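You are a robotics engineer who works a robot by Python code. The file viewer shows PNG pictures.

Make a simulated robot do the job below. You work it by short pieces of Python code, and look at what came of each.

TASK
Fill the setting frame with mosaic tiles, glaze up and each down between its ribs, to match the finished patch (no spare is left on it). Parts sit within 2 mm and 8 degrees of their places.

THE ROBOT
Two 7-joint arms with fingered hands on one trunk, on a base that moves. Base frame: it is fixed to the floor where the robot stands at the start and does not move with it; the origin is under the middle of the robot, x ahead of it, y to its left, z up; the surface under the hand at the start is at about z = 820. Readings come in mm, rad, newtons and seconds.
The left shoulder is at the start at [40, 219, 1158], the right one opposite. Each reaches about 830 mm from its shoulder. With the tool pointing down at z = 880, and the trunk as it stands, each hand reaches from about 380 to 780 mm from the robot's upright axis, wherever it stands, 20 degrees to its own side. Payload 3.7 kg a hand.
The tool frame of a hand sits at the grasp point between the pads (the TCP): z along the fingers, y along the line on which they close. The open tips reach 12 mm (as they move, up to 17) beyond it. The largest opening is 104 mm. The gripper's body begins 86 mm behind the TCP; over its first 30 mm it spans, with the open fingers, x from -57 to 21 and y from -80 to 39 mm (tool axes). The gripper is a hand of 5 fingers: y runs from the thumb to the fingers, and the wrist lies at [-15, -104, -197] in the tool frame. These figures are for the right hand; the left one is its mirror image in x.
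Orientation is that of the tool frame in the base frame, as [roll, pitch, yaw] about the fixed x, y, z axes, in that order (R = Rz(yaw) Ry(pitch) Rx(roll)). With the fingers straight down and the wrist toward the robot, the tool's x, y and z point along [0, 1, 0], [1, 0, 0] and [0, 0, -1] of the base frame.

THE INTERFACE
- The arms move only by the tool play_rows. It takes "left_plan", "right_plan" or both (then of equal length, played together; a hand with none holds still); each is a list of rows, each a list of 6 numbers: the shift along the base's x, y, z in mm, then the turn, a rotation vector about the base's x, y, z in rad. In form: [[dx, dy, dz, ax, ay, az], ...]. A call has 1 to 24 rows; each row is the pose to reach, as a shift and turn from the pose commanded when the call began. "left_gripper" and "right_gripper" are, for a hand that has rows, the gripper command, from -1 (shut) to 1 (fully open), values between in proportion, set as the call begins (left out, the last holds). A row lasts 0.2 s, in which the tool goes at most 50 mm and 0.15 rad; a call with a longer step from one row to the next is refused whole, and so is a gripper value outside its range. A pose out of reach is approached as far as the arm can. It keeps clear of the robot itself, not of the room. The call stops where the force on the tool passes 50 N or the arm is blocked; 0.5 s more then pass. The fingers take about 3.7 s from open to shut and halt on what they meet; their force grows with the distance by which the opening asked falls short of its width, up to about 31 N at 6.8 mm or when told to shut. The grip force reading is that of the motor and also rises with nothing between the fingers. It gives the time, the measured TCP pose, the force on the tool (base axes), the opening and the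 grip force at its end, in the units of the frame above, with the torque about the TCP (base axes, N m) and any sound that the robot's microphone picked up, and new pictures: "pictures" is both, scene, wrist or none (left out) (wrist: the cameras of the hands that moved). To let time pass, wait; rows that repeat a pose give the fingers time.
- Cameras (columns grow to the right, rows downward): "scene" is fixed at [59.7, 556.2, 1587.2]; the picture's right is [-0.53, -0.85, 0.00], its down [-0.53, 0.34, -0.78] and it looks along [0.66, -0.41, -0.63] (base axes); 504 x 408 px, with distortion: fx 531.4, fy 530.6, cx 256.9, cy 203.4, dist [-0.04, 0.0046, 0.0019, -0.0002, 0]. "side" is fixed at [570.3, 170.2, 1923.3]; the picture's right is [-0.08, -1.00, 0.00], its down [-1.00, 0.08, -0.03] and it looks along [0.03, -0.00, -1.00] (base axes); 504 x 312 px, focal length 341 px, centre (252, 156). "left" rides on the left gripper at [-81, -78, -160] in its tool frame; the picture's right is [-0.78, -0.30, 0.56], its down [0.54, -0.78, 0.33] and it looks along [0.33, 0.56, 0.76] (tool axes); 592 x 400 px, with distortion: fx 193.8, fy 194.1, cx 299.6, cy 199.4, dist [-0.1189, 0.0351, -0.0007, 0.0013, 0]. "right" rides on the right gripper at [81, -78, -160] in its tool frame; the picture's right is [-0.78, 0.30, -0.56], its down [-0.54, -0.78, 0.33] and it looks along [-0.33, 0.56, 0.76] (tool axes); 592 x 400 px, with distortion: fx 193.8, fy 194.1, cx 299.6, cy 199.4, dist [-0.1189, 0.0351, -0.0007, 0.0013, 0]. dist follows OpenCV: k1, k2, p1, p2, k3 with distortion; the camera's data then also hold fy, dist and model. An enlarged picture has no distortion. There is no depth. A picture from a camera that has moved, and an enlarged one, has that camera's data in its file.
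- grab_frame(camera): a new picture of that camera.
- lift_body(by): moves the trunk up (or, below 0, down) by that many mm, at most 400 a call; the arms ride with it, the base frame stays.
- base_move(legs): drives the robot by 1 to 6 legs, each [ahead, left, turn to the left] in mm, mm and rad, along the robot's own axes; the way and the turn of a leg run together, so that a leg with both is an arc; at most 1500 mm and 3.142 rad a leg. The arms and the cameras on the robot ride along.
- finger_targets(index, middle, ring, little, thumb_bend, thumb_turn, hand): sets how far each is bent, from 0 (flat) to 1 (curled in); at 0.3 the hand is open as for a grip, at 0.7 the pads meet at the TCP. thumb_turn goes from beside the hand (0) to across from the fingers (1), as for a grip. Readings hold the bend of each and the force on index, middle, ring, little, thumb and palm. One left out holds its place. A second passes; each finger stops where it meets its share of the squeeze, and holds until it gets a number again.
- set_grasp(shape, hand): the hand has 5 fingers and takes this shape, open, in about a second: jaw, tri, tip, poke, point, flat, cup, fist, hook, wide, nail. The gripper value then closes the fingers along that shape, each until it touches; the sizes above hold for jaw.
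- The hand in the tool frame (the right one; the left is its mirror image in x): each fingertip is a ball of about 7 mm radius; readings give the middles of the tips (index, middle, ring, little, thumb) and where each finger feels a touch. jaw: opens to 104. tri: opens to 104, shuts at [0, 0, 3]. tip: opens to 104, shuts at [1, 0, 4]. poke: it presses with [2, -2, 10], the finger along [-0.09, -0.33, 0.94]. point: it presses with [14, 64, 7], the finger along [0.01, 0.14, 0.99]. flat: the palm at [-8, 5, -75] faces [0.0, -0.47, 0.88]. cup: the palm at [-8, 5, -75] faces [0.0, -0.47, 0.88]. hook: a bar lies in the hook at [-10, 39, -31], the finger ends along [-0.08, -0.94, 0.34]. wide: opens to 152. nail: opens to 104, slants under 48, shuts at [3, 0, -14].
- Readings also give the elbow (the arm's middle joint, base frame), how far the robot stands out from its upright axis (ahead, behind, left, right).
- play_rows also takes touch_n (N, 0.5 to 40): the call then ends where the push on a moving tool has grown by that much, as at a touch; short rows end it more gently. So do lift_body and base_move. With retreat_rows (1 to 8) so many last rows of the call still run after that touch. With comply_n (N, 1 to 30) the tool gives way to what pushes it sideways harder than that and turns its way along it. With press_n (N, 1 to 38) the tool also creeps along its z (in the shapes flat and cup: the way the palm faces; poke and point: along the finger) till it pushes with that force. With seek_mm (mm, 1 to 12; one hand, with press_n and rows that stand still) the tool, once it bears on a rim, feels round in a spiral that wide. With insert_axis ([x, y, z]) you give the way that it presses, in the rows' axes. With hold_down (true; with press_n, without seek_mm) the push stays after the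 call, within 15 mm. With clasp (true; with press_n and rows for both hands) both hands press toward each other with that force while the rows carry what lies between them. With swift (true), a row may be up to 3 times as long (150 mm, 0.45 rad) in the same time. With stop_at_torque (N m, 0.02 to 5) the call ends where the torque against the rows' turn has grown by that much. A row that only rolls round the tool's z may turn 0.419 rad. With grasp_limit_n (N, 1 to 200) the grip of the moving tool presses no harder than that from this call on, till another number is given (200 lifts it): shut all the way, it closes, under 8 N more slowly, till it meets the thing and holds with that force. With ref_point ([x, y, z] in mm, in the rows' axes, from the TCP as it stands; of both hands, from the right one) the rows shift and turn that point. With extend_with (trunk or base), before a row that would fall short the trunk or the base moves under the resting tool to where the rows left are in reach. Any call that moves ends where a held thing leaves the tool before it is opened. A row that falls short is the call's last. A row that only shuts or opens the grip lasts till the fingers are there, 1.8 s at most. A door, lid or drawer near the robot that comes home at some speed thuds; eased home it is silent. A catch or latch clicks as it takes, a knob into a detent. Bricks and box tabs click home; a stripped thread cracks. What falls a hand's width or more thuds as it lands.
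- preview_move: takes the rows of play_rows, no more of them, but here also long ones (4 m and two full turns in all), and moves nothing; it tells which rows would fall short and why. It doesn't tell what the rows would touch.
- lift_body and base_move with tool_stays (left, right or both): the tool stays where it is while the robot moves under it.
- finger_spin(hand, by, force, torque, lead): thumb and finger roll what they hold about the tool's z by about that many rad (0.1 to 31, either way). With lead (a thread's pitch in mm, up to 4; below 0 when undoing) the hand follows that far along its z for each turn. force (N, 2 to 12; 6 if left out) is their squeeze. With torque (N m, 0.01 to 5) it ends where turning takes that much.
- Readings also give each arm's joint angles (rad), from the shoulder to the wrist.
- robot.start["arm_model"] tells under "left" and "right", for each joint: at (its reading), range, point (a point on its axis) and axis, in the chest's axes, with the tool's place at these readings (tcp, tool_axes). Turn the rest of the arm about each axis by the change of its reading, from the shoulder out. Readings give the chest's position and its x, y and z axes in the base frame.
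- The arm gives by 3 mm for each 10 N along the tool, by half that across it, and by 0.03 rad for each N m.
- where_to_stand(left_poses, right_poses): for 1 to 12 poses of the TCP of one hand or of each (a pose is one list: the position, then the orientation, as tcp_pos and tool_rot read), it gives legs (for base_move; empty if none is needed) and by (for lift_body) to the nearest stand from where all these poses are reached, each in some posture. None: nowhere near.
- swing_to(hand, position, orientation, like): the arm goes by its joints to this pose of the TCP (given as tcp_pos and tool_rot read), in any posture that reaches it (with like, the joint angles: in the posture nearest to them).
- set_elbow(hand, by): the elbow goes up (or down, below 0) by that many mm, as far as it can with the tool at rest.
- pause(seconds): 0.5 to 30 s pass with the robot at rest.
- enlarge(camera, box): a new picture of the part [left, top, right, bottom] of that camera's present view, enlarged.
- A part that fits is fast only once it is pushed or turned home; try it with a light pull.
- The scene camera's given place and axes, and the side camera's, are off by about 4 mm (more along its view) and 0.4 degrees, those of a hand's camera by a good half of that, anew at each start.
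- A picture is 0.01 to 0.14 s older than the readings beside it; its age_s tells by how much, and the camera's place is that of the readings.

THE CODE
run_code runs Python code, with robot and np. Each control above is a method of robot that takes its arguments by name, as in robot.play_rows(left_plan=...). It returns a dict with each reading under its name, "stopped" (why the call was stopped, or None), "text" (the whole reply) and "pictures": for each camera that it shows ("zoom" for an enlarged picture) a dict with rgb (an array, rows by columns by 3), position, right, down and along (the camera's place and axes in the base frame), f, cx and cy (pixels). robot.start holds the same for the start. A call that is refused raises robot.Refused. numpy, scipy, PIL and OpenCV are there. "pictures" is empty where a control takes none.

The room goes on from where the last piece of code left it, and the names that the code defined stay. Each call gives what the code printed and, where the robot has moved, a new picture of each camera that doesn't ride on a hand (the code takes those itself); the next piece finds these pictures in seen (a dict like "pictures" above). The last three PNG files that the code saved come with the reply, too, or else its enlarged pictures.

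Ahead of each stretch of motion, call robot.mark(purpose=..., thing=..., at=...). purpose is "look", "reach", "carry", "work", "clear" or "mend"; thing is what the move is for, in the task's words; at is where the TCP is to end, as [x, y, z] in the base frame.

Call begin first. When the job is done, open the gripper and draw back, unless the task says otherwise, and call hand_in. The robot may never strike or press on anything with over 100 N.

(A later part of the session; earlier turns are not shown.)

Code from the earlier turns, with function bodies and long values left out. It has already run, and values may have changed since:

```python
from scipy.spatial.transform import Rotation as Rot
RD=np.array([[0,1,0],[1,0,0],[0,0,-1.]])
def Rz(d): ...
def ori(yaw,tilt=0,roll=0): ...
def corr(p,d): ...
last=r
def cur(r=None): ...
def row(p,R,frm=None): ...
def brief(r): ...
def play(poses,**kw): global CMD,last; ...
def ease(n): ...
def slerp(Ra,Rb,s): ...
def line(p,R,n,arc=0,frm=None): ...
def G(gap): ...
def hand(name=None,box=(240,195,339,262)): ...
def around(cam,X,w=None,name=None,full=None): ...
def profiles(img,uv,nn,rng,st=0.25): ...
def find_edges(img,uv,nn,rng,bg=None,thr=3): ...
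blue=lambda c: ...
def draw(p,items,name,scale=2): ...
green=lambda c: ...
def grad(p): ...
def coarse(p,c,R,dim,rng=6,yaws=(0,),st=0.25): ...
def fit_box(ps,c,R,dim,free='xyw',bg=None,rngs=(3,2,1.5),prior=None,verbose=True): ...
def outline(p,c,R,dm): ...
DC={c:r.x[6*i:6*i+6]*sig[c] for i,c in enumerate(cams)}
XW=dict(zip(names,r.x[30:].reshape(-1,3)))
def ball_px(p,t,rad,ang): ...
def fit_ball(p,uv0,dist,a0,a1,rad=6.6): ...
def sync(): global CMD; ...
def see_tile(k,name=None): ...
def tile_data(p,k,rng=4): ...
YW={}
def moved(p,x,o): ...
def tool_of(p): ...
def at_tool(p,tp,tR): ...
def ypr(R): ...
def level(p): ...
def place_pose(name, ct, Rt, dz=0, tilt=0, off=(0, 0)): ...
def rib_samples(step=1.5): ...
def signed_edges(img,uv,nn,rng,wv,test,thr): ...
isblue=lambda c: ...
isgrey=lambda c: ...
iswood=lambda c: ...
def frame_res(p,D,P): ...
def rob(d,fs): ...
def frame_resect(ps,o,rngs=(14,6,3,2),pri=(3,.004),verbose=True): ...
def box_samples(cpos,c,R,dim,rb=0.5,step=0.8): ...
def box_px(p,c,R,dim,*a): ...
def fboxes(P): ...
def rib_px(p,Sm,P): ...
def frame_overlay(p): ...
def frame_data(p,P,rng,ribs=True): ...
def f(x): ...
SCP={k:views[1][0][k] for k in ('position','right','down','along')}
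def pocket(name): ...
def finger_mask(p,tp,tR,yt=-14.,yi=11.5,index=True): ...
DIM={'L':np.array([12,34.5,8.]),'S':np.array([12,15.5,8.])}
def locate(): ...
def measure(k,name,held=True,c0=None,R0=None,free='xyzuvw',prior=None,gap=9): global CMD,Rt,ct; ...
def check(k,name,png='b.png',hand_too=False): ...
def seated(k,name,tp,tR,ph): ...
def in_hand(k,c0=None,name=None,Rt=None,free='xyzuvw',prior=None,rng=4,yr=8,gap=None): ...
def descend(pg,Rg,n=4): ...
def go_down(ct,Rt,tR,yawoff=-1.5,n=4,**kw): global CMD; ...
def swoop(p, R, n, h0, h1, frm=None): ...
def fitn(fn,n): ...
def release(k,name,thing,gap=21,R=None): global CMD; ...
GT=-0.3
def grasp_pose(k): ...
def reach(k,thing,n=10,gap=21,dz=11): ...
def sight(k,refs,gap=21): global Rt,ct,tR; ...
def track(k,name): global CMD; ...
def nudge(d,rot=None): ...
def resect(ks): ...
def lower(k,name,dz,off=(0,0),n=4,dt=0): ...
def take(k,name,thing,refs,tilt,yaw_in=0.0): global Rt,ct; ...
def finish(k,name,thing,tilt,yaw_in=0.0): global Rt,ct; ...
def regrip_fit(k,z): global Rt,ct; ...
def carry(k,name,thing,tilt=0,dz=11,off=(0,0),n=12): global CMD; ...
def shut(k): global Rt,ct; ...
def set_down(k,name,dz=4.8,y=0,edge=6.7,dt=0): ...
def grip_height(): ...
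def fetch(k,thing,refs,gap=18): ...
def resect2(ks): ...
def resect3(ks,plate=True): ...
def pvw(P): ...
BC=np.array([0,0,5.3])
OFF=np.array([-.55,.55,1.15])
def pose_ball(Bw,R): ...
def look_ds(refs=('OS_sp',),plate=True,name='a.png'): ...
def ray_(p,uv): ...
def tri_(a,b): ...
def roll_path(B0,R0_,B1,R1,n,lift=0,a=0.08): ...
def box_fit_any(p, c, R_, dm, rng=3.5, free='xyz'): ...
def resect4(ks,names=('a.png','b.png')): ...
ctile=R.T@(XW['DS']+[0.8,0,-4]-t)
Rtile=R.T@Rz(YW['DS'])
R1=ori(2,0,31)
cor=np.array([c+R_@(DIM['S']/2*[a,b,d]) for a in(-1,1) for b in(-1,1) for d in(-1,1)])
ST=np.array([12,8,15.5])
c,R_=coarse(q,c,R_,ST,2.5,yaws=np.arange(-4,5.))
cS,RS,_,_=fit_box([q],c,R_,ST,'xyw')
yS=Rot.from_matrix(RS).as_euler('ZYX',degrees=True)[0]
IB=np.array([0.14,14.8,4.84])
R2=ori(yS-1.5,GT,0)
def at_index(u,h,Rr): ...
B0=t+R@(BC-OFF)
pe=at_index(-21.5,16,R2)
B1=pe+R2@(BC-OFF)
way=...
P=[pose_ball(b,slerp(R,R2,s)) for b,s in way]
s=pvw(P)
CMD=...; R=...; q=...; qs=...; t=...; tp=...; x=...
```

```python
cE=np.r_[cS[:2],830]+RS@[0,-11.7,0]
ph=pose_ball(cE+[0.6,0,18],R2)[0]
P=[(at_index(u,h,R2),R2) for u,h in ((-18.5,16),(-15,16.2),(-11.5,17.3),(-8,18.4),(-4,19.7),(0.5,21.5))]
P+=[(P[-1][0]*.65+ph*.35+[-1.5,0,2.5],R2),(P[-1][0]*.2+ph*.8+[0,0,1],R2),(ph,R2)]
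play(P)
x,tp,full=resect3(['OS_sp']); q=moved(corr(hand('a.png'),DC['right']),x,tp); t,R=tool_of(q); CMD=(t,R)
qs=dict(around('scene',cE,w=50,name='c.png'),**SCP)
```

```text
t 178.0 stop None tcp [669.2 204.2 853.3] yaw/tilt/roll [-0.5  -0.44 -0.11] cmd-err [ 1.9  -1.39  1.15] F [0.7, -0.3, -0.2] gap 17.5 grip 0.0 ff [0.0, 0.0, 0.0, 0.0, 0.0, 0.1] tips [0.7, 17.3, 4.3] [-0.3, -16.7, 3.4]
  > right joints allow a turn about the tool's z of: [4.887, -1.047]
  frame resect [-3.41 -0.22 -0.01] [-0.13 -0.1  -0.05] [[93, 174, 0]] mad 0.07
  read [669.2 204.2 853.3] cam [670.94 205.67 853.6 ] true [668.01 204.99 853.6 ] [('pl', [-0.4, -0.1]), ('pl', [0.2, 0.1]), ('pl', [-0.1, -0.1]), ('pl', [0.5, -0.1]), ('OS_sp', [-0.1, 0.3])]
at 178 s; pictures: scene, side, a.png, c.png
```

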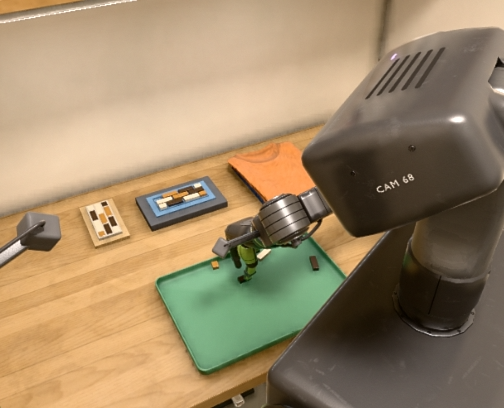

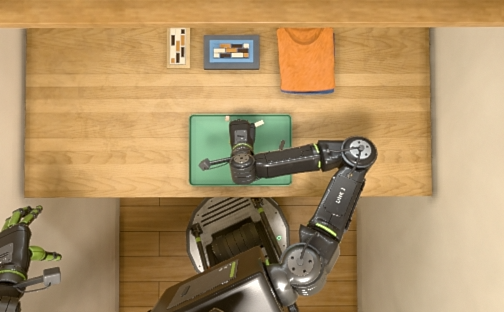

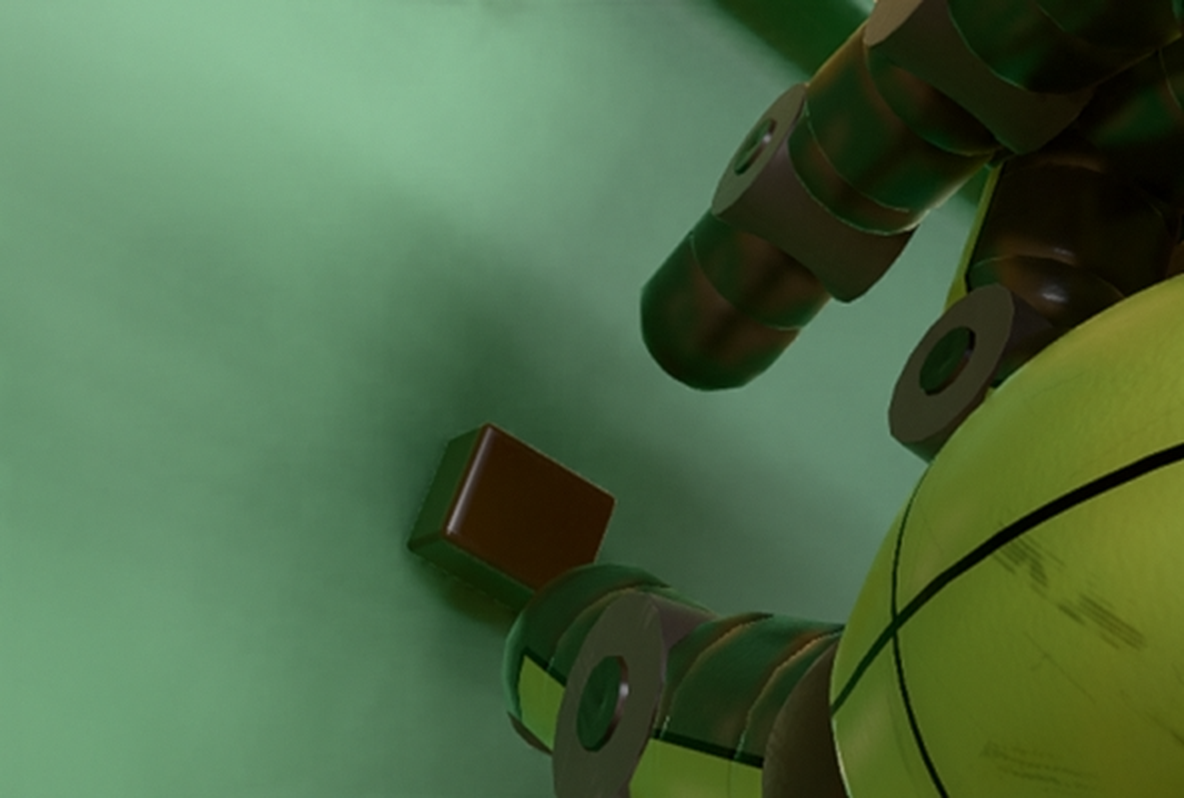

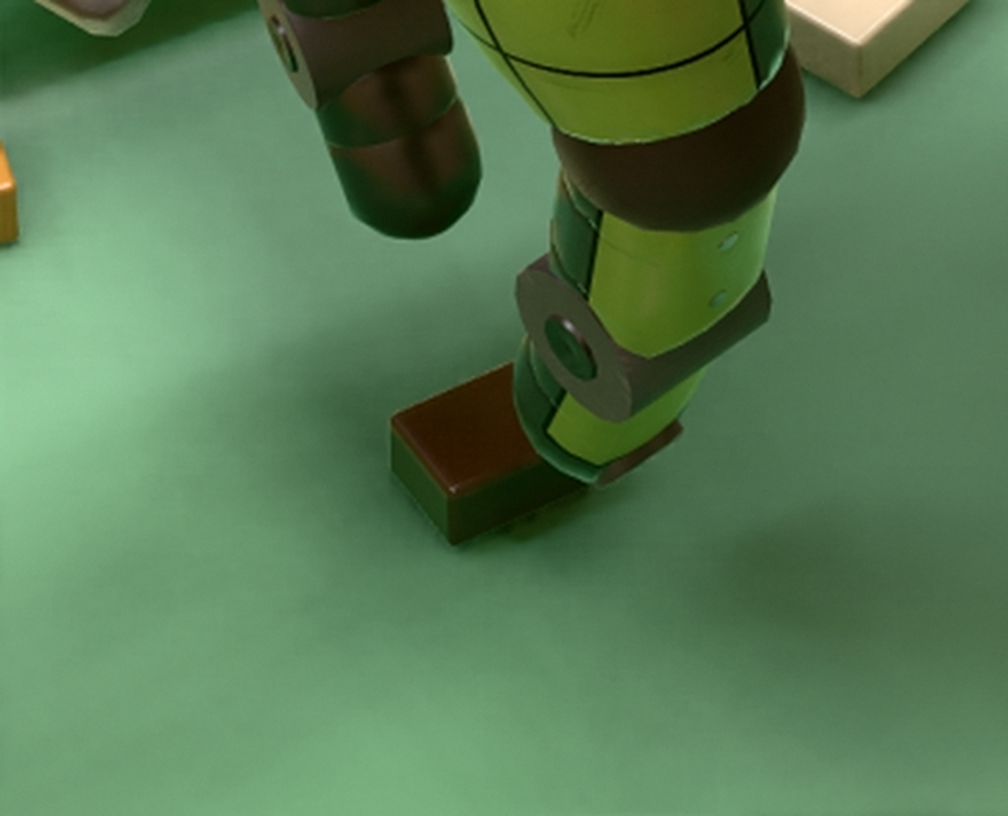

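```python
q['mask']=finger_mask(q,t,R,-18,15.5)
c,R_=coarse(q,cE-[0,0,4],Rz(yS),DIM['S'],3,yaws=np.arange(-6,7.)); c,R_,_,_=fit_box([q],c,R_,DIM['S'],'xyw')
XW['DS']=c+[0,0,4]; YW['DS']=Rot.from_matrix(R_).as_euler('ZYX',degrees=True)[0]
Rg=ori(YW['DS']-1.5,GT); pg=pose_ball(XW['DS']+R_@[0.5,0,1.0],Rg)[0]; print(pg)
robot.mark(purpose='reach',thing='dark short mosaic tile',at=[float(v) for v in pg])
play(descend(pg,Rg,4),touch_n=3)
x,tp,full=resect3(['OS_sp']); q=moved(corr(hand(),DC['right']),x,tp); t,R=tool_of(q); CMD=(t,R)
c0=R.T@(XW['DS']-[0,0,4]-t)+OFF; print('by map',c0)
ct,Rt=in_hand('xS',c0,name='a.png',Rt=R.T@Rz(YW['DS']),free='xyw',gap=18,rng=2,yr=3)
```

```text
fit c [665.93 206.12 826.  ] ypr [-0.83  0.    0.  ] dim [12.  15.5  8. ] n [57] mad 0.09
[666.93 205.54 835.15]
t 179.6 stop stopped in row 4 (right hand): the force on the tool changed by as much as was asked; the commanded pose now lies on the row's line, as far along as the tool got tcp [668.2 205.9 836.8] yaw/tilt/roll [-2.57 -0.15 -0.11] cmd-err [0. 0. 0.] F [0.1, 0.9, 0.6] gap 17.4 grip 0.0 ff [0.0, 0.1, 0.0, 0.0, 0.0, 0.0] tips [0.1, 16.2, 4.0] [-0.3, -16.7, 3.4]
  > right joints allow a turn about the tool's z of: [4.887, -1.222]
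  > stopped in row 4 (right hand): the force on the tool changed by as much as was asked; the commanded pose now lies on the row's line, as far along as the tool got
  frame resect [-2.75  0.72 -0.44] [-0.1  -0.1   0.08] [[94, 151, 0]] mad 0.09
  read [668.2 205.9 836.8] cam [669.2  205.53 837.35] true [666.63 205.89 837.15] [('pl', [-0.5, -0.1]), ('pl', [-0.1, -0.1]), ('pl', [-0.2, -0.2]), ('pl', [0.2, -0.2]), ('OS_sp', [0.2, 0.5])]
by map [-0.34 -0.19 12.3 ]
  fit c [ -0.32  -0.16 -12.3 ] ypr [0.99 0.12 0.05] dim [12.  15.5  8. ] n [70] mad 0.22
  tile in tool [-0.16 -0.32 12.3 ]
at 180 s; pictures: scene, side, a.png
```

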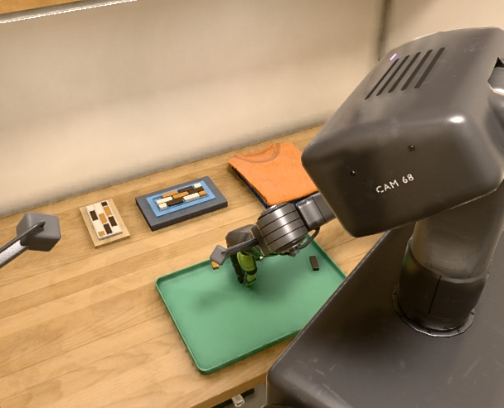

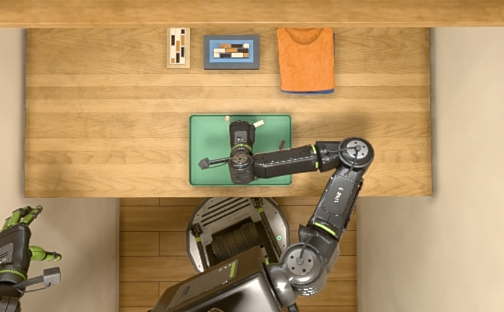

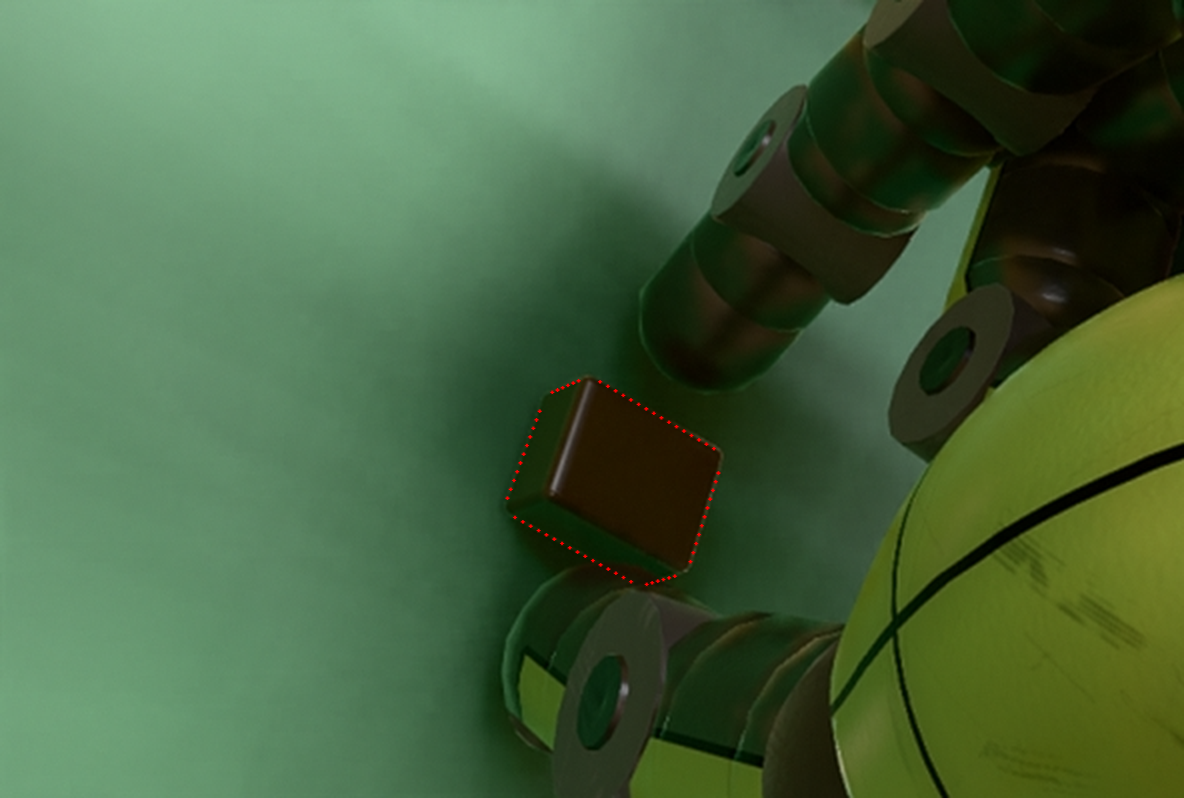

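```python
p0,Ra=CMD
r=play([(p0-[0,0,1.2],Ra)])
x,tp,full=resect3(['OS_sp']); t,R=tool_of(moved(corr(hand(),DC['right']),x,tp))
c0=R.T@(XW['DS']-[0,0,4]-t)+OFF; print('by map',c0)
ff=r['right_finger forces']
if c0[2]<11.85 and max(ff[0],ff[4])<1.6:
    r=play([CMD],right_gripper=-1,grasp_limit_n=3)
    x,tp,full=resect3(['OS_sp']); t,R=tool_of(moved(corr(hand(),DC['right']),x,tp))
    c0=R.T@(XW['DS']-[0,0,4]-t)+OFF; print('by map',c0)
    ct,Rt=in_hand('xS',[c0[0],-1,c0[2]],name='a.png',Rt=Rt,free='xyw',gap=9,rng=2.5,yr=5)
else: hand('a.png')
```

```text
t 179.9 stop None tcp [668.3 205.8 836.7] yaw/tilt/roll [-2.57 -0.15 -0.  ] cmd-err [ 1.67 -0.09  0.75] F [-0.1, -0.5, 0.3] gap 17.4 grip 0.1 ff [1.4, 0.0, 0.0, 0.0, 0.4, 0.0] tips [0.1, 16.2, 4.0] [-0.3, -16.7, 3.4]
  > right_touch: [[2.6, 17.8, 13.7], -, -, -, [3.2, -21.6, 12.2]]
  > right joints allow a turn about the tool's z of: [4.887, -1.222]
  frame resect [-2.98  0.71 -0.25] [-0.12 -0.06  0.08] [[94, 153, 0]] mad 0.09
  read [668.3 205.8 836.7] cam [669.33 205.5  837.17] true [666.77 205.74 836.98] [('pl', [-0.7, -0.2]), ('pl', [0.0, -0.1]), ('pl', [-0.3, -0.2]), ('pl', [0.2, -0.2]), ('OS_sp', [0.3, 0.5])]
by map [-0.21 -0.34 12.12]
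at 180 s; pictures: scene, side, a.png
```

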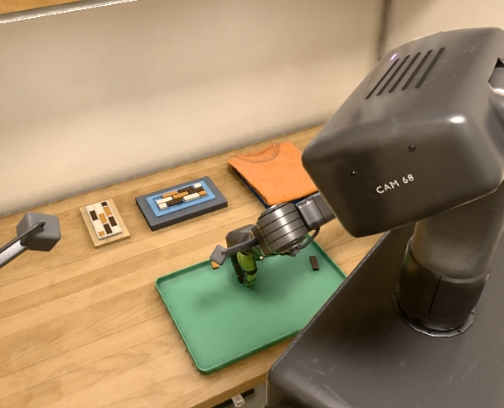

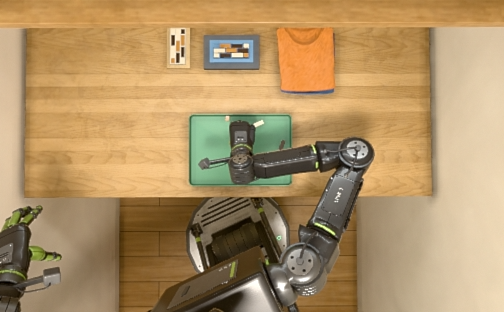

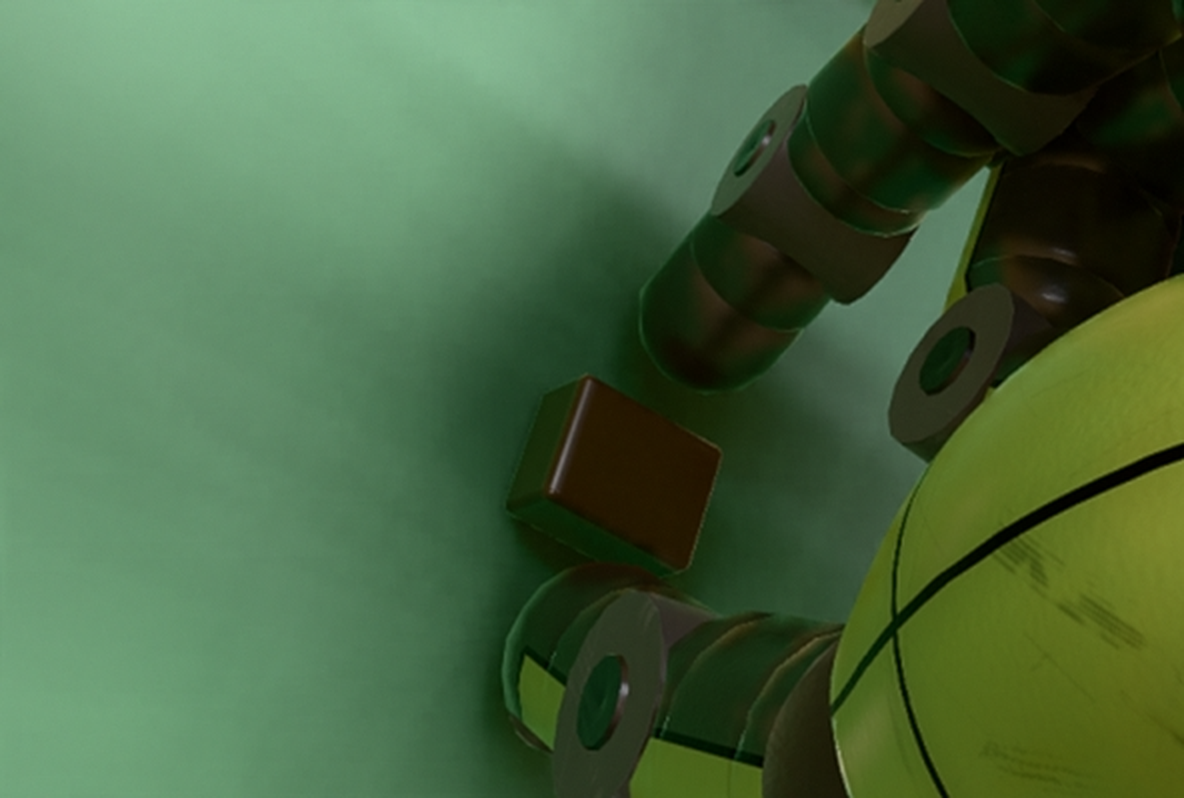

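```python
r=play([CMD],right_gripper=-1,grasp_limit_n=3)
x,tp,full=resect3(['OS_sp']); t,R=tool_of(moved(corr(hand(),DC['right']),x,tp))
c0=R.T@(XW['DS']-[0,0,4]-t)+OFF; print('by map',c0)
ct,Rt=in_hand('xS',[c0[0],-1,c0[2]],name='a.png',Rt=Rt,free='xyw',gap=9,rng=2.5,yr=5)
g0=hand()['rgb'].copy()
```

```text
t 181.0 stop None tcp [666.9 205.1 836.4] yaw/tilt/roll [-2.57 -0.15 -0.11] cmd-err [ 0.27 -0.79  0.45] F [-0.2, -0.3, 1.1] gap 10.2 grip 2.9 ff [4.2, 0.0, 0.0, 0.1, 3.1, 0.1] tips [1.0, 10.0, 3.7] [0.2, -13.6, 3.0]
  > right_mean force: [0.22, -0.36, 1.93]
  > right_touch: [[2.3, 7.6, 5.9], -, -, -, [0.3, -6.9, 4.0]]
  > right joints allow a turn about the tool's z of: [4.887, -1.222]
  frame resect [-2.25  0.87  1.46] [-0.07 -0.05 -0.05] [[94, 151, 0]] mad 0.09
  read [666.9 205.1 836.4] cam [668.41 204.82 834.99] true [666.97 205.07 836.16] [('pl', [-0.6, -0.3]), ('pl', [0.2, 0.3]), ('pl', [-0.2, -0.2]), ('pl', [0.4, 0.2]), ('OS_sp', [0.1, 0.1])]
by map [ 0.47 -0.57 11.3 ]
  fit c [ -1.04   0.26 -11.3 ] ypr [1.8  0.13 0.04] dim [12.  15.5  8. ] n [42] mad 0.13
  tile in tool [ 0.26 -1.04 11.3 ]
at 181 s; pictures: scene, side, a.png
```

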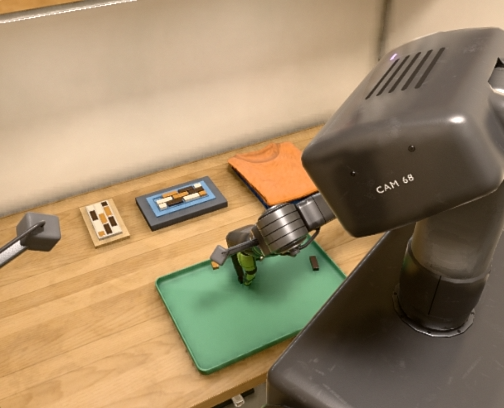

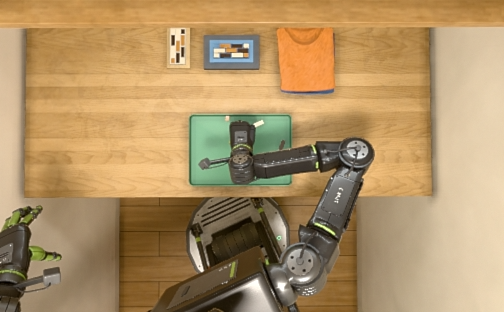

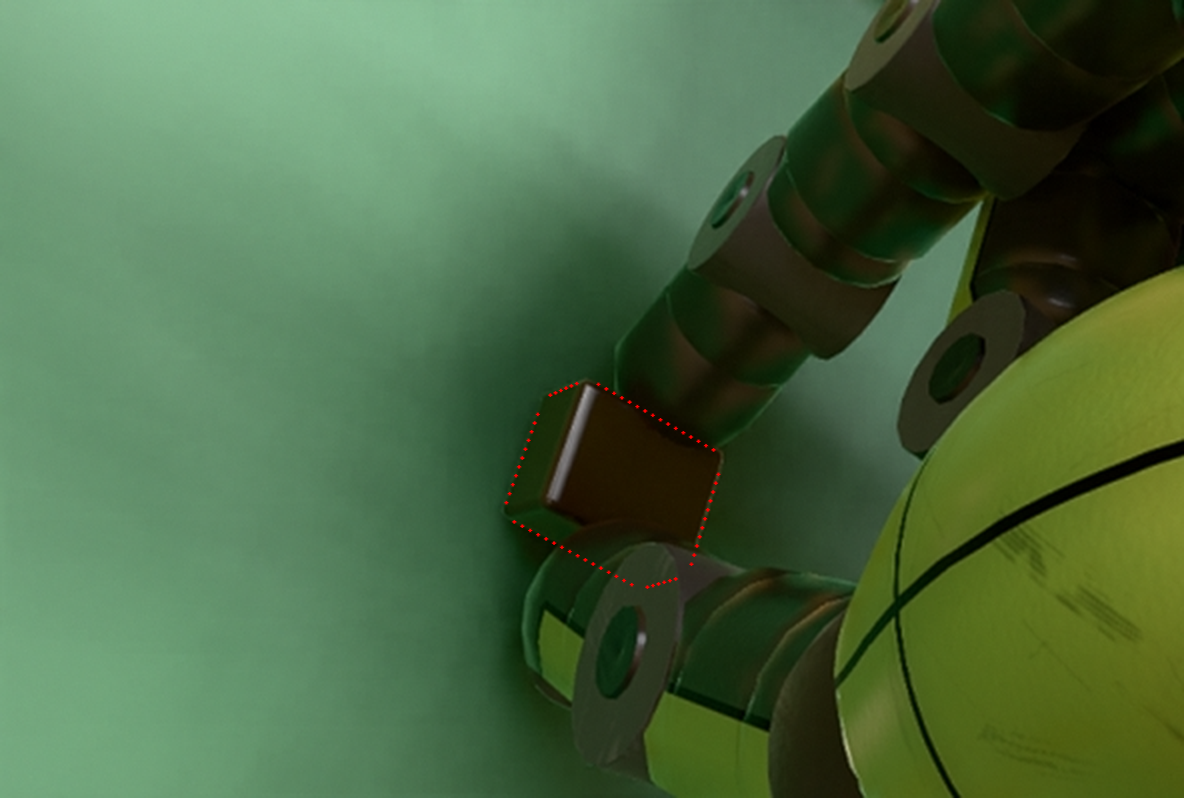

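```python
Rt=RD.T@Rz(2.2); CMD=(t,R)
ph_,Rh_=place_pose('a1',ct,Rt,13,15,(1.0,0)); pl_,Rl_=place_pose('a1',ct,Rt,4,15,(1.9,0))
s=pvw(fitn(lambda n:swoop(ph_,Rh_,n,36,12),13)+[(pl_,Rl_)]); print(s)
if 'every row' in s:
    carry('DS','a1','dark short mosaic tile',tilt=15,dz=13,off=(1.0,0),n=13)
    print(last['right_elbow'])
```

```text
every row is in reach
t 184.3 stop None tcp [964.8 249.1 864.7] yaw/tilt/roll [-6.73 14.76 -0.36] cmd-err [ 2.19  0.67 -2.54] F [0.2, -0.3, -0.2] gap 10.3 grip 2.2 ff [3.0, 0.0, 0.1, 0.1, 2.9, 0.0] tips [1.0, 10.0, 3.7] [0.2, -13.6, 3.0]
  > right_touch: [[0.6, 4.8, 4.3], -, -, -, [1.2, -7.7, 4.9]]
  > right joints allow a turn about the tool's z of: [0.0, -0.349]
  z expected 11.301069719677903
  fit c [ -0.63   0.82 -11.3 ] ypr [ 1.77 -1.22  0.05] dim [12.  15.5  8. ] n [45] mad 0.16
  tile in tool [ 0.82 -0.63 11.3 ]
  frame resect [-1.33  1.9   0.76] [-0.03 -0.01 -0.01] [[54, 63, 0], [20, 30, 0]] mad 0.05
  tool [964.86 250.44 864.92] [-6.76 14.79 -0.38] | tile vs pocket [ 3.56  2.76 10.55] ypr [-0.54 13.57  0.13]
  bottom corners [[8.5, 10.5, 9.3], [8.4, -5.0, 9.2], [-3.1, 10.6, 12.1], [-3.3, -4.9, 12.1]]
[631.4, 157.6, 1118.6]
at 184 s; pictures: scene, side, c.png, a.png, b.png
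```

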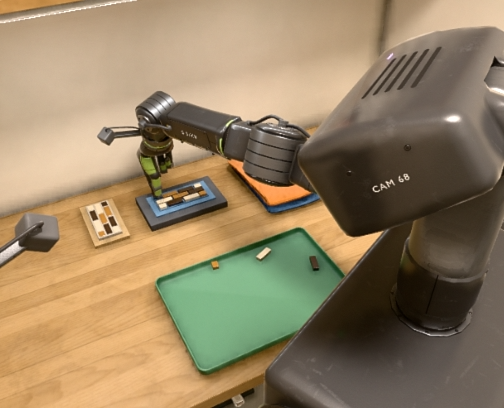

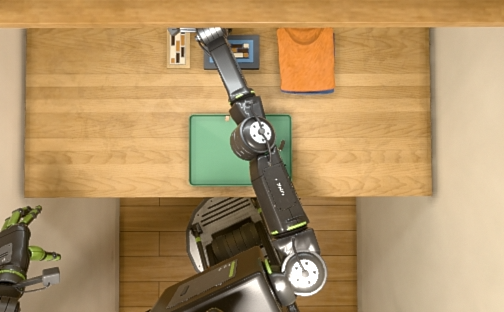

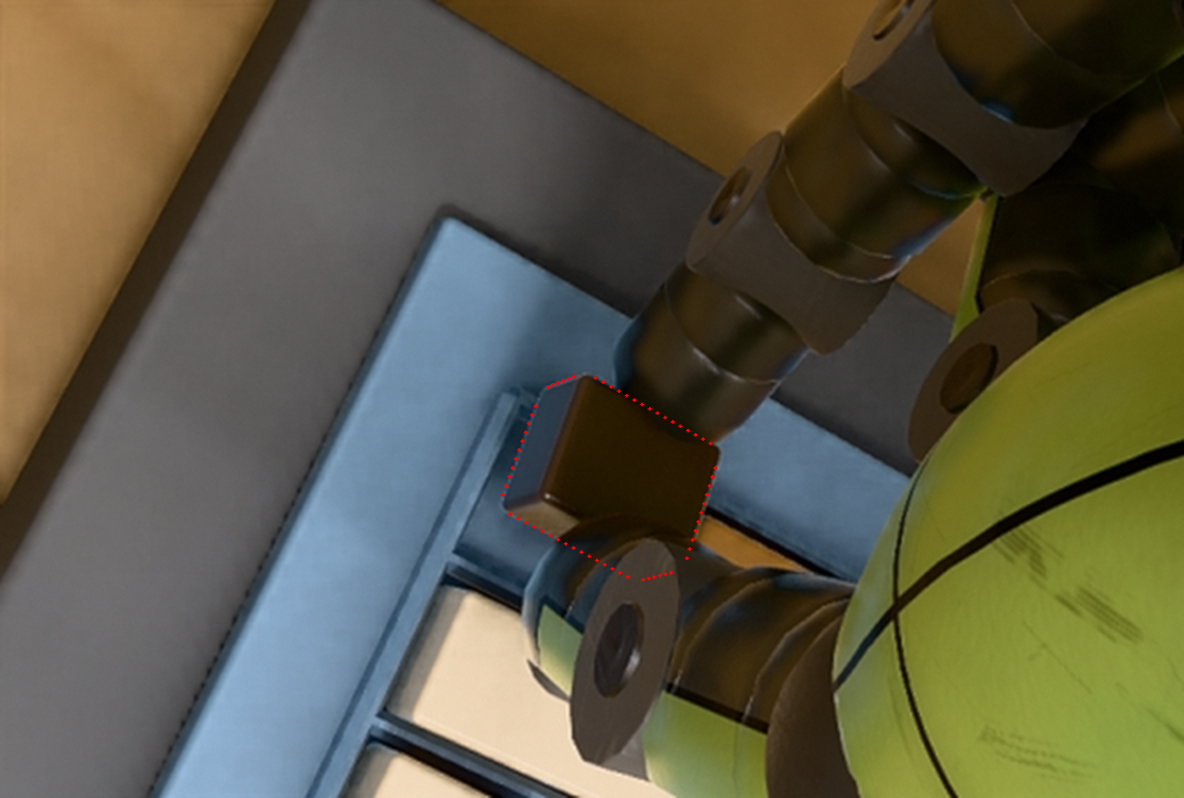

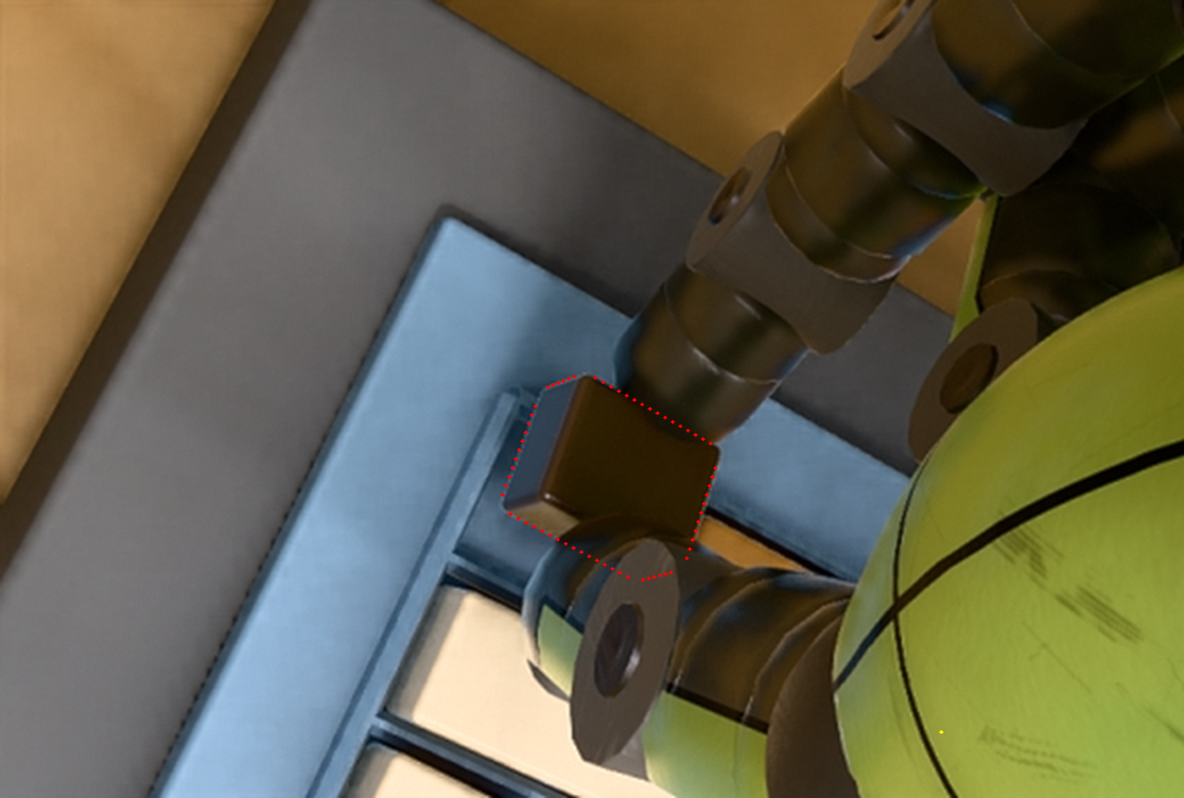

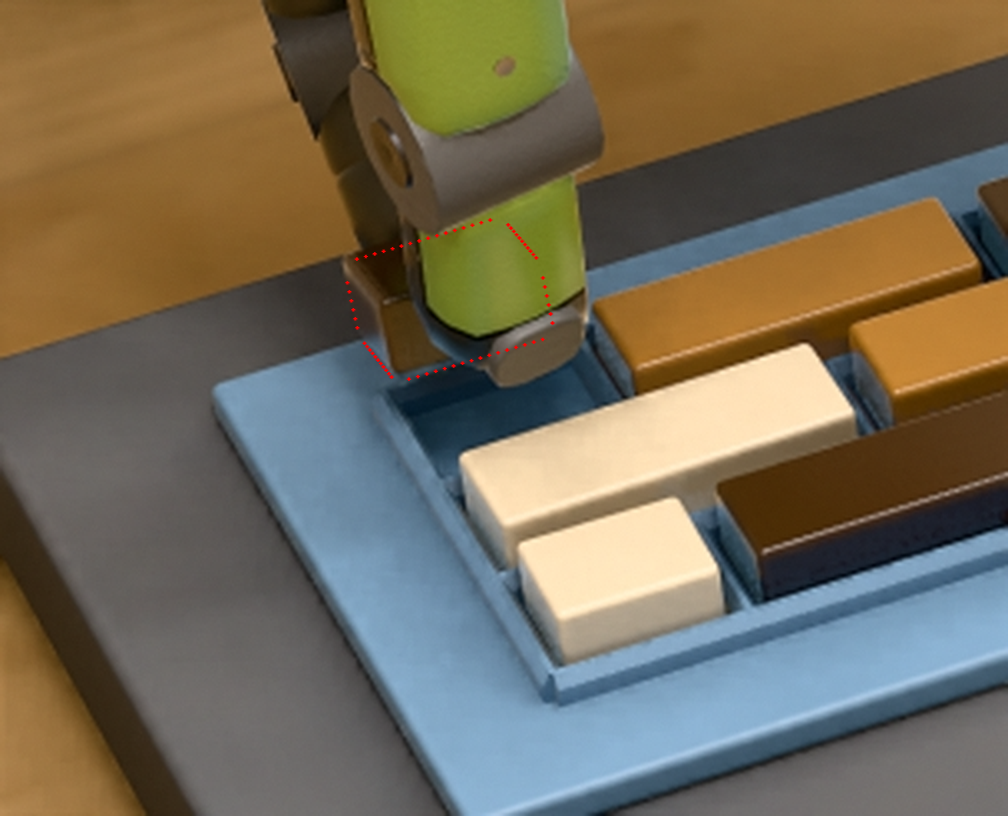

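```python
RS=rib_samples()
d=track('xS','a1'); print(d)
if np.linalg.norm(d-[3.56,2.76,10.55])<1.2:
    d=set_down('xS','a1',dz=4.7,edge=6.5); print(d)
```

```text
frame resect [-1.29  1.88  0.76] [-0.01  0.04  0.01] [[56, 63, 36], [21, 30, 7]] mad 0.09
  tool [964.9  250.42 864.91] [-6.74 14.84 -0.37] | tile vs pocket [ 3.58  2.75 10.55] ypr [-0.51 13.62  0.15]
  bottom corners [[8.5, 10.5, 9.3], [8.4, -5.0, 9.2], [-3.1, 10.6, 12.1], [-3.3, -4.9, 12.1]]
[ 3.58  2.75 10.55]
  aim x 1.610350415470439
  move [-1.96 -2.7  -5.85]
t 185.6 stop None tcp [964.4 247.2 859.2] yaw/tilt/roll [-6.26 14.82 -0.53] cmd-err [ 1.67 -0.68  0.14] F [0.9, -0.4, 0.7] gap 10.3 grip 3.3 ff [3.0, 0.0, 0.1, 0.0, 2.9, 0.1] tips [1.0, 10.0, 3.7] [0.2, -13.6, 3.0]
  > right_touch: [[0.8, 5.7, 3.3], -, -, -, [0.9, -7.0, 4.0]]
  > right joints allow a turn about the tool's z of: [0.0, -0.349]
  frame resect [-2.07  2.2   0.62] [0.01 0.02 0.05] [[56, 62, 38], [17, 27, 5]] mad 0.1
  tool [963.41 248.4  859.54] [-6.24 15.05 -0.56] | tile vs pocket [2.21 0.56 5.19] ypr [-0.01 13.83 -0.04]
  bottom corners [[7.1, 8.3, 3.9], [7.1, -7.2, 3.9], [-4.6, 8.3, 6.7], [-4.6, -7.2, 6.7]]
[0.6  0.56 5.19]
at 186 s; pictures: scene, side, a.png, b.png
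```

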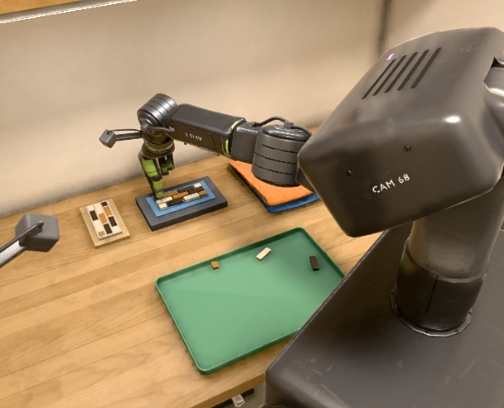

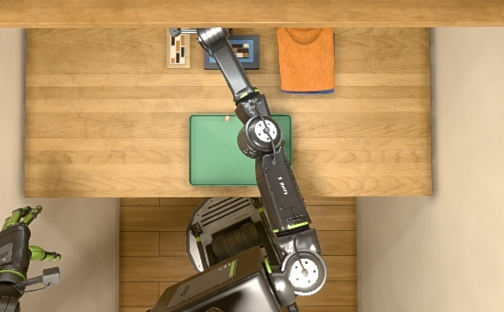

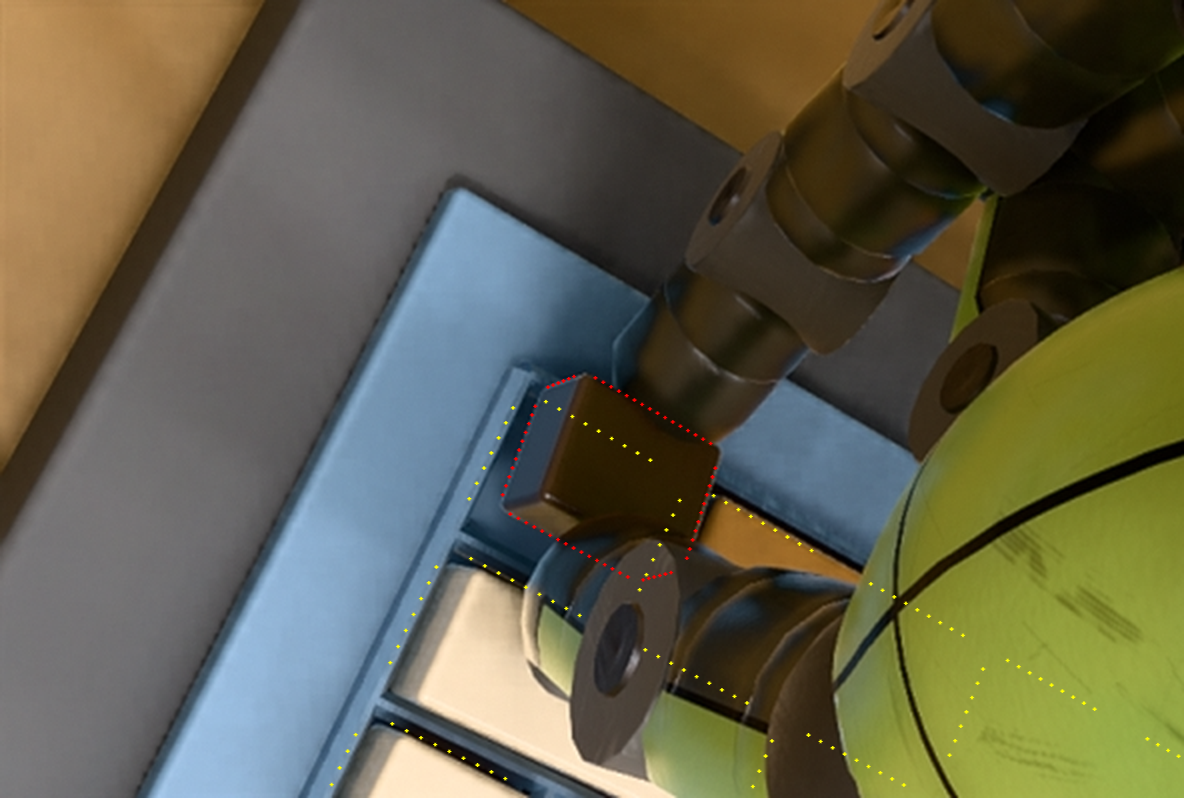

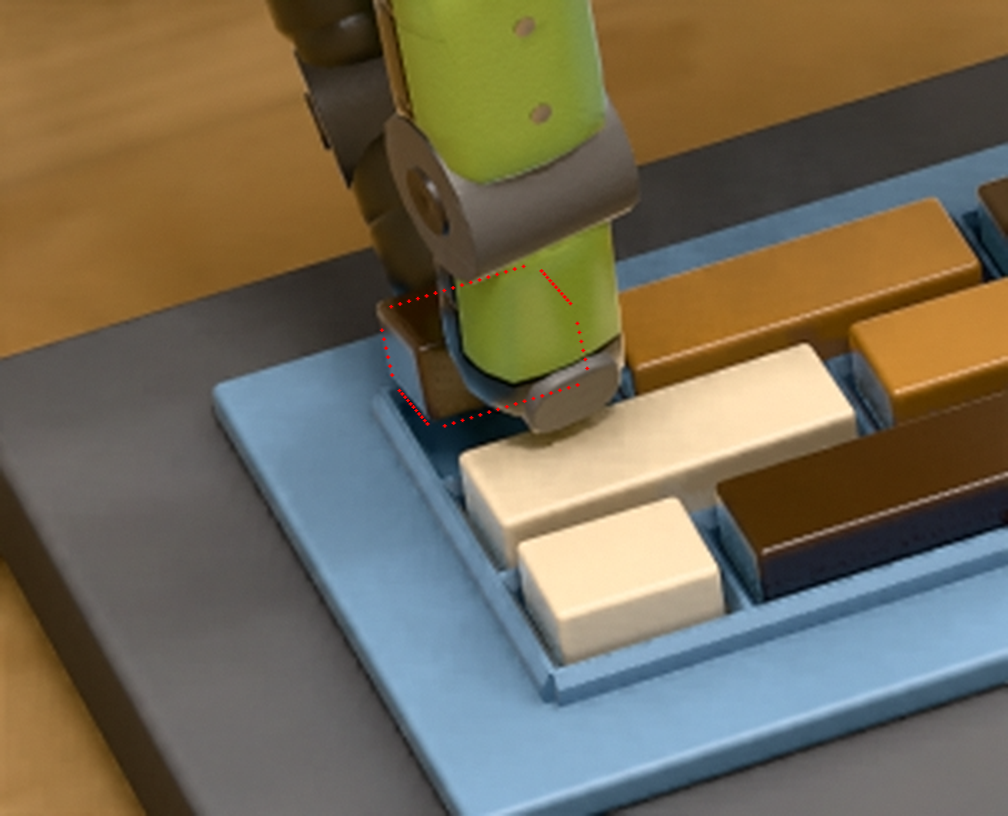

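```python
nudge([-0.9,-0.6,-0.9]); d=track('xS','a1'); print(d)
if abs(d[0]-1.35)<0.55 and abs(d[1])<0.5 and d[2]<5.3:
    release('DS','a1','dark short mosaic tile',gap=18,R=ori(-10,8))
```

```text
t 187.1 stop None tcp [961.7 245.3 858.8] yaw/tilt/roll [-6.23 14.82 -0.65] cmd-err [-0.77 -2.57  0.16] F [0.3, 0.0, -0.4] gap 10.3 grip 2.7 ff [3.1, 0.1, 0.0, 0.1, 2.9, 0.0] tips [1.0, 10.0, 3.7] [0.2, -13.6, 3.0]
  > right_touch: [[0.3, 4.6, 4.2], -, -, -, [0.1, -7.1, 3.8]]
  > right joints allow a turn about the tool's z of: [0.0, -0.349]
  frame resect [-1.03  0.51  0.71] [-0.03  0.01  0.03] [[60, 66, 42], [18, 24, 10]] mad 0.11
  tool [961.41 246.43 859.66] [-6.27 15.08 -0.57] | tile vs pocket [ 0.36 -1.56  5.31] ypr [-0.04 13.86 -0.05]
  bottom corners [[5.2, 6.2, 4.0], [5.2, -9.3, 4.0], [-6.4, 6.2, 6.9], [-6.4, -9.3, 6.9]]
[ 0.36 -1.56  5.31]
at 187 s; pictures: scene, side, a.png, b.png
```

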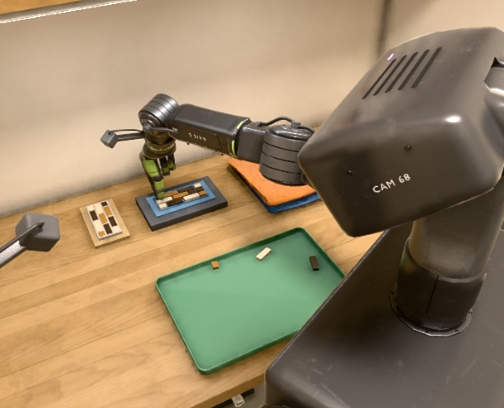

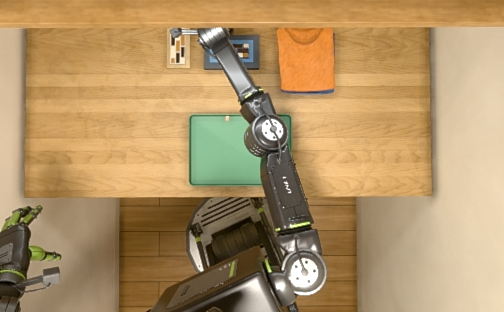

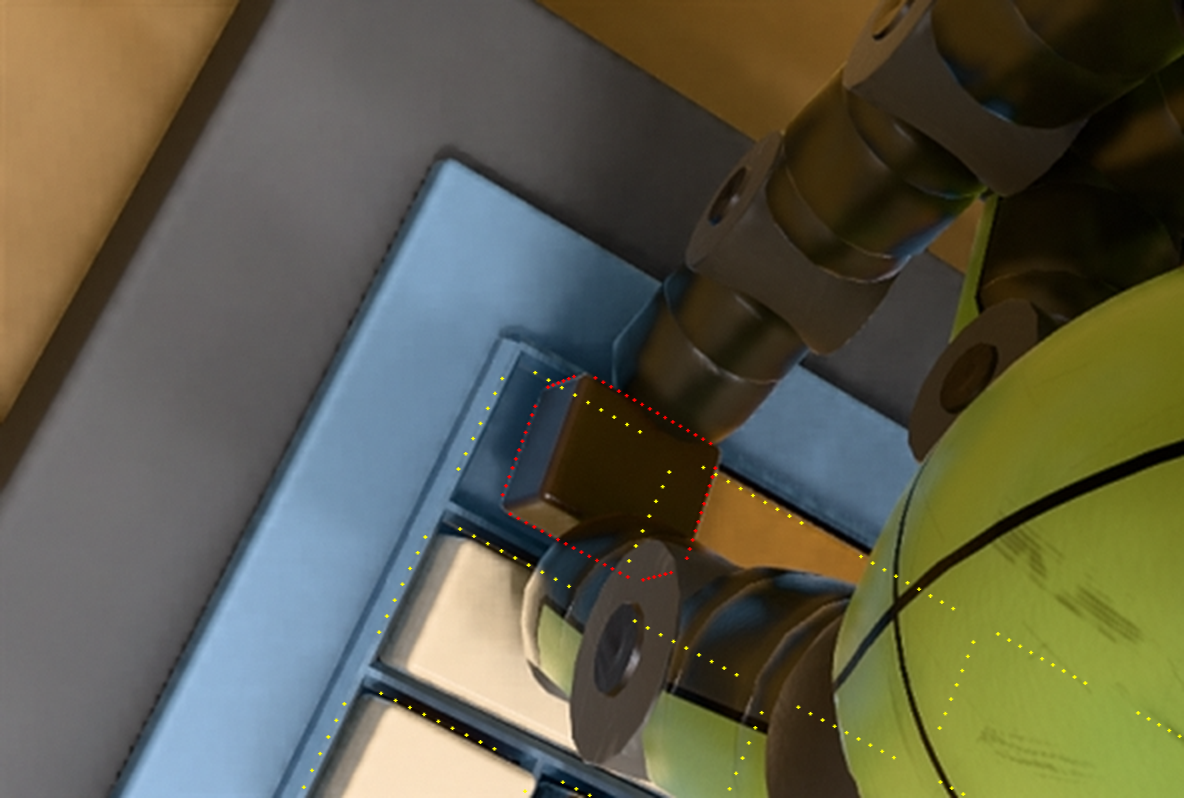

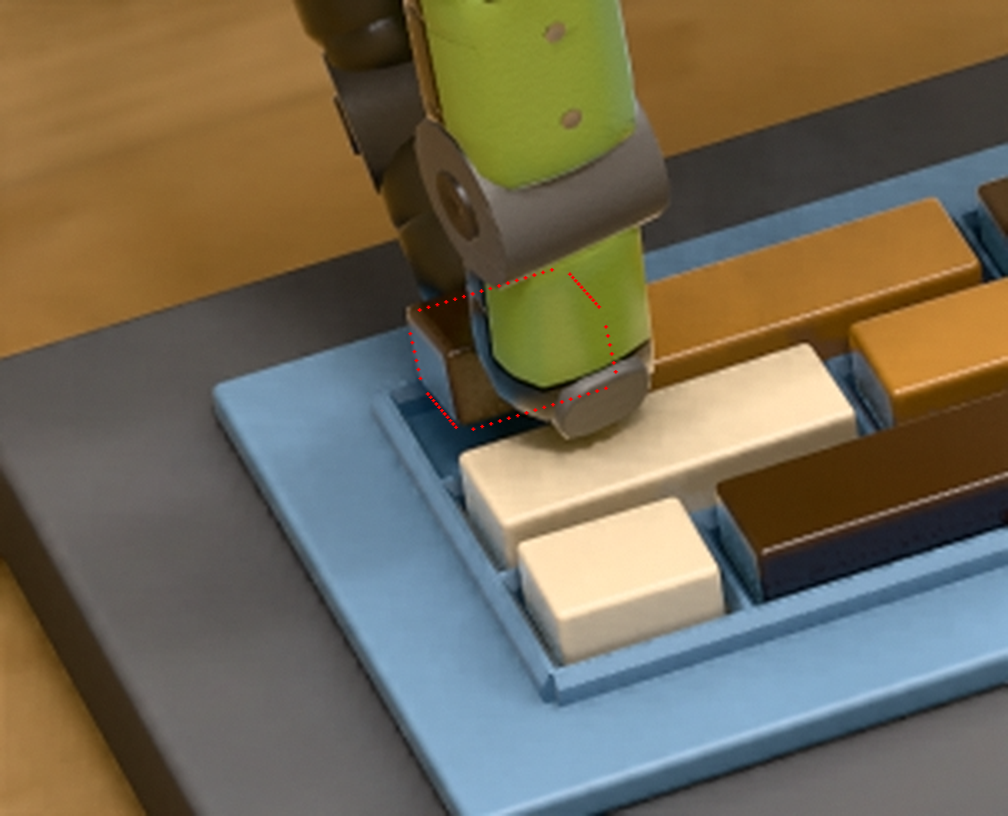

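```python
print(last['right_elbow'],last['right_joint angles'])
nudge([0.7,1.1,-0.6]); d=track('xS','a1'); print(d,last['right_elbow'],last['right_joint angles'])
if abs(d[0]-1.3)<0.6 and abs(d[1])<0.5 and d[2]<5.3:
    release('DS','a1','dark short mosaic tile',gap=18,R=ori(-10,8))
```

```text
[639.6, 125.5, 1102.5] [1.379, 0.23, -1.161, 0.344, -2.196, 1.192, -2.545]
t 187.9 stop None tcp [960.9 247.8 858.5] yaw/tilt/roll [-6.26 14.82 -0.53] cmd-err [-1.29  0.33 -0.56] F [0.7, 0.1, 0.2] gap 10.3 grip 3.1 ff [3.1, 0.0, 0.0, 0.0, 3.0, 0.1] tips [1.0, 10.0, 3.7] [0.2, -13.6, 3.0]
  > right_touch: [[0.8, 5.2, 3.8], -, -, -, [0.7, -7.1, 4.7]]
  > right joints allow a turn about the tool's z of: [0.0, -0.349]
  frame resect [-0.68 -0.23  0.39] [0.   0.05 0.04] [[56, 64, 35], [17, 26, 7]] mad 0.09
  tool [961.36 247.54 858.73] [-6.27 15.04 -0.58] | tile vs pocket [ 0.23 -0.46  4.38] ypr [-0.04 13.83 -0.06]
  bottom corners [[5.1, 7.3, 3.1], [5.1, -8.2, 3.1], [-6.6, 7.3, 5.9], [-6.6, -8.2, 5.9]]
[ 0.23 -0.46  4.38] [636.4, 130.8, 1105.3] [1.384, 0.216, -1.161, 0.318, -2.194, 1.185, -2.555]
at 188 s; pictures: scene, side, a.png, b.png
```

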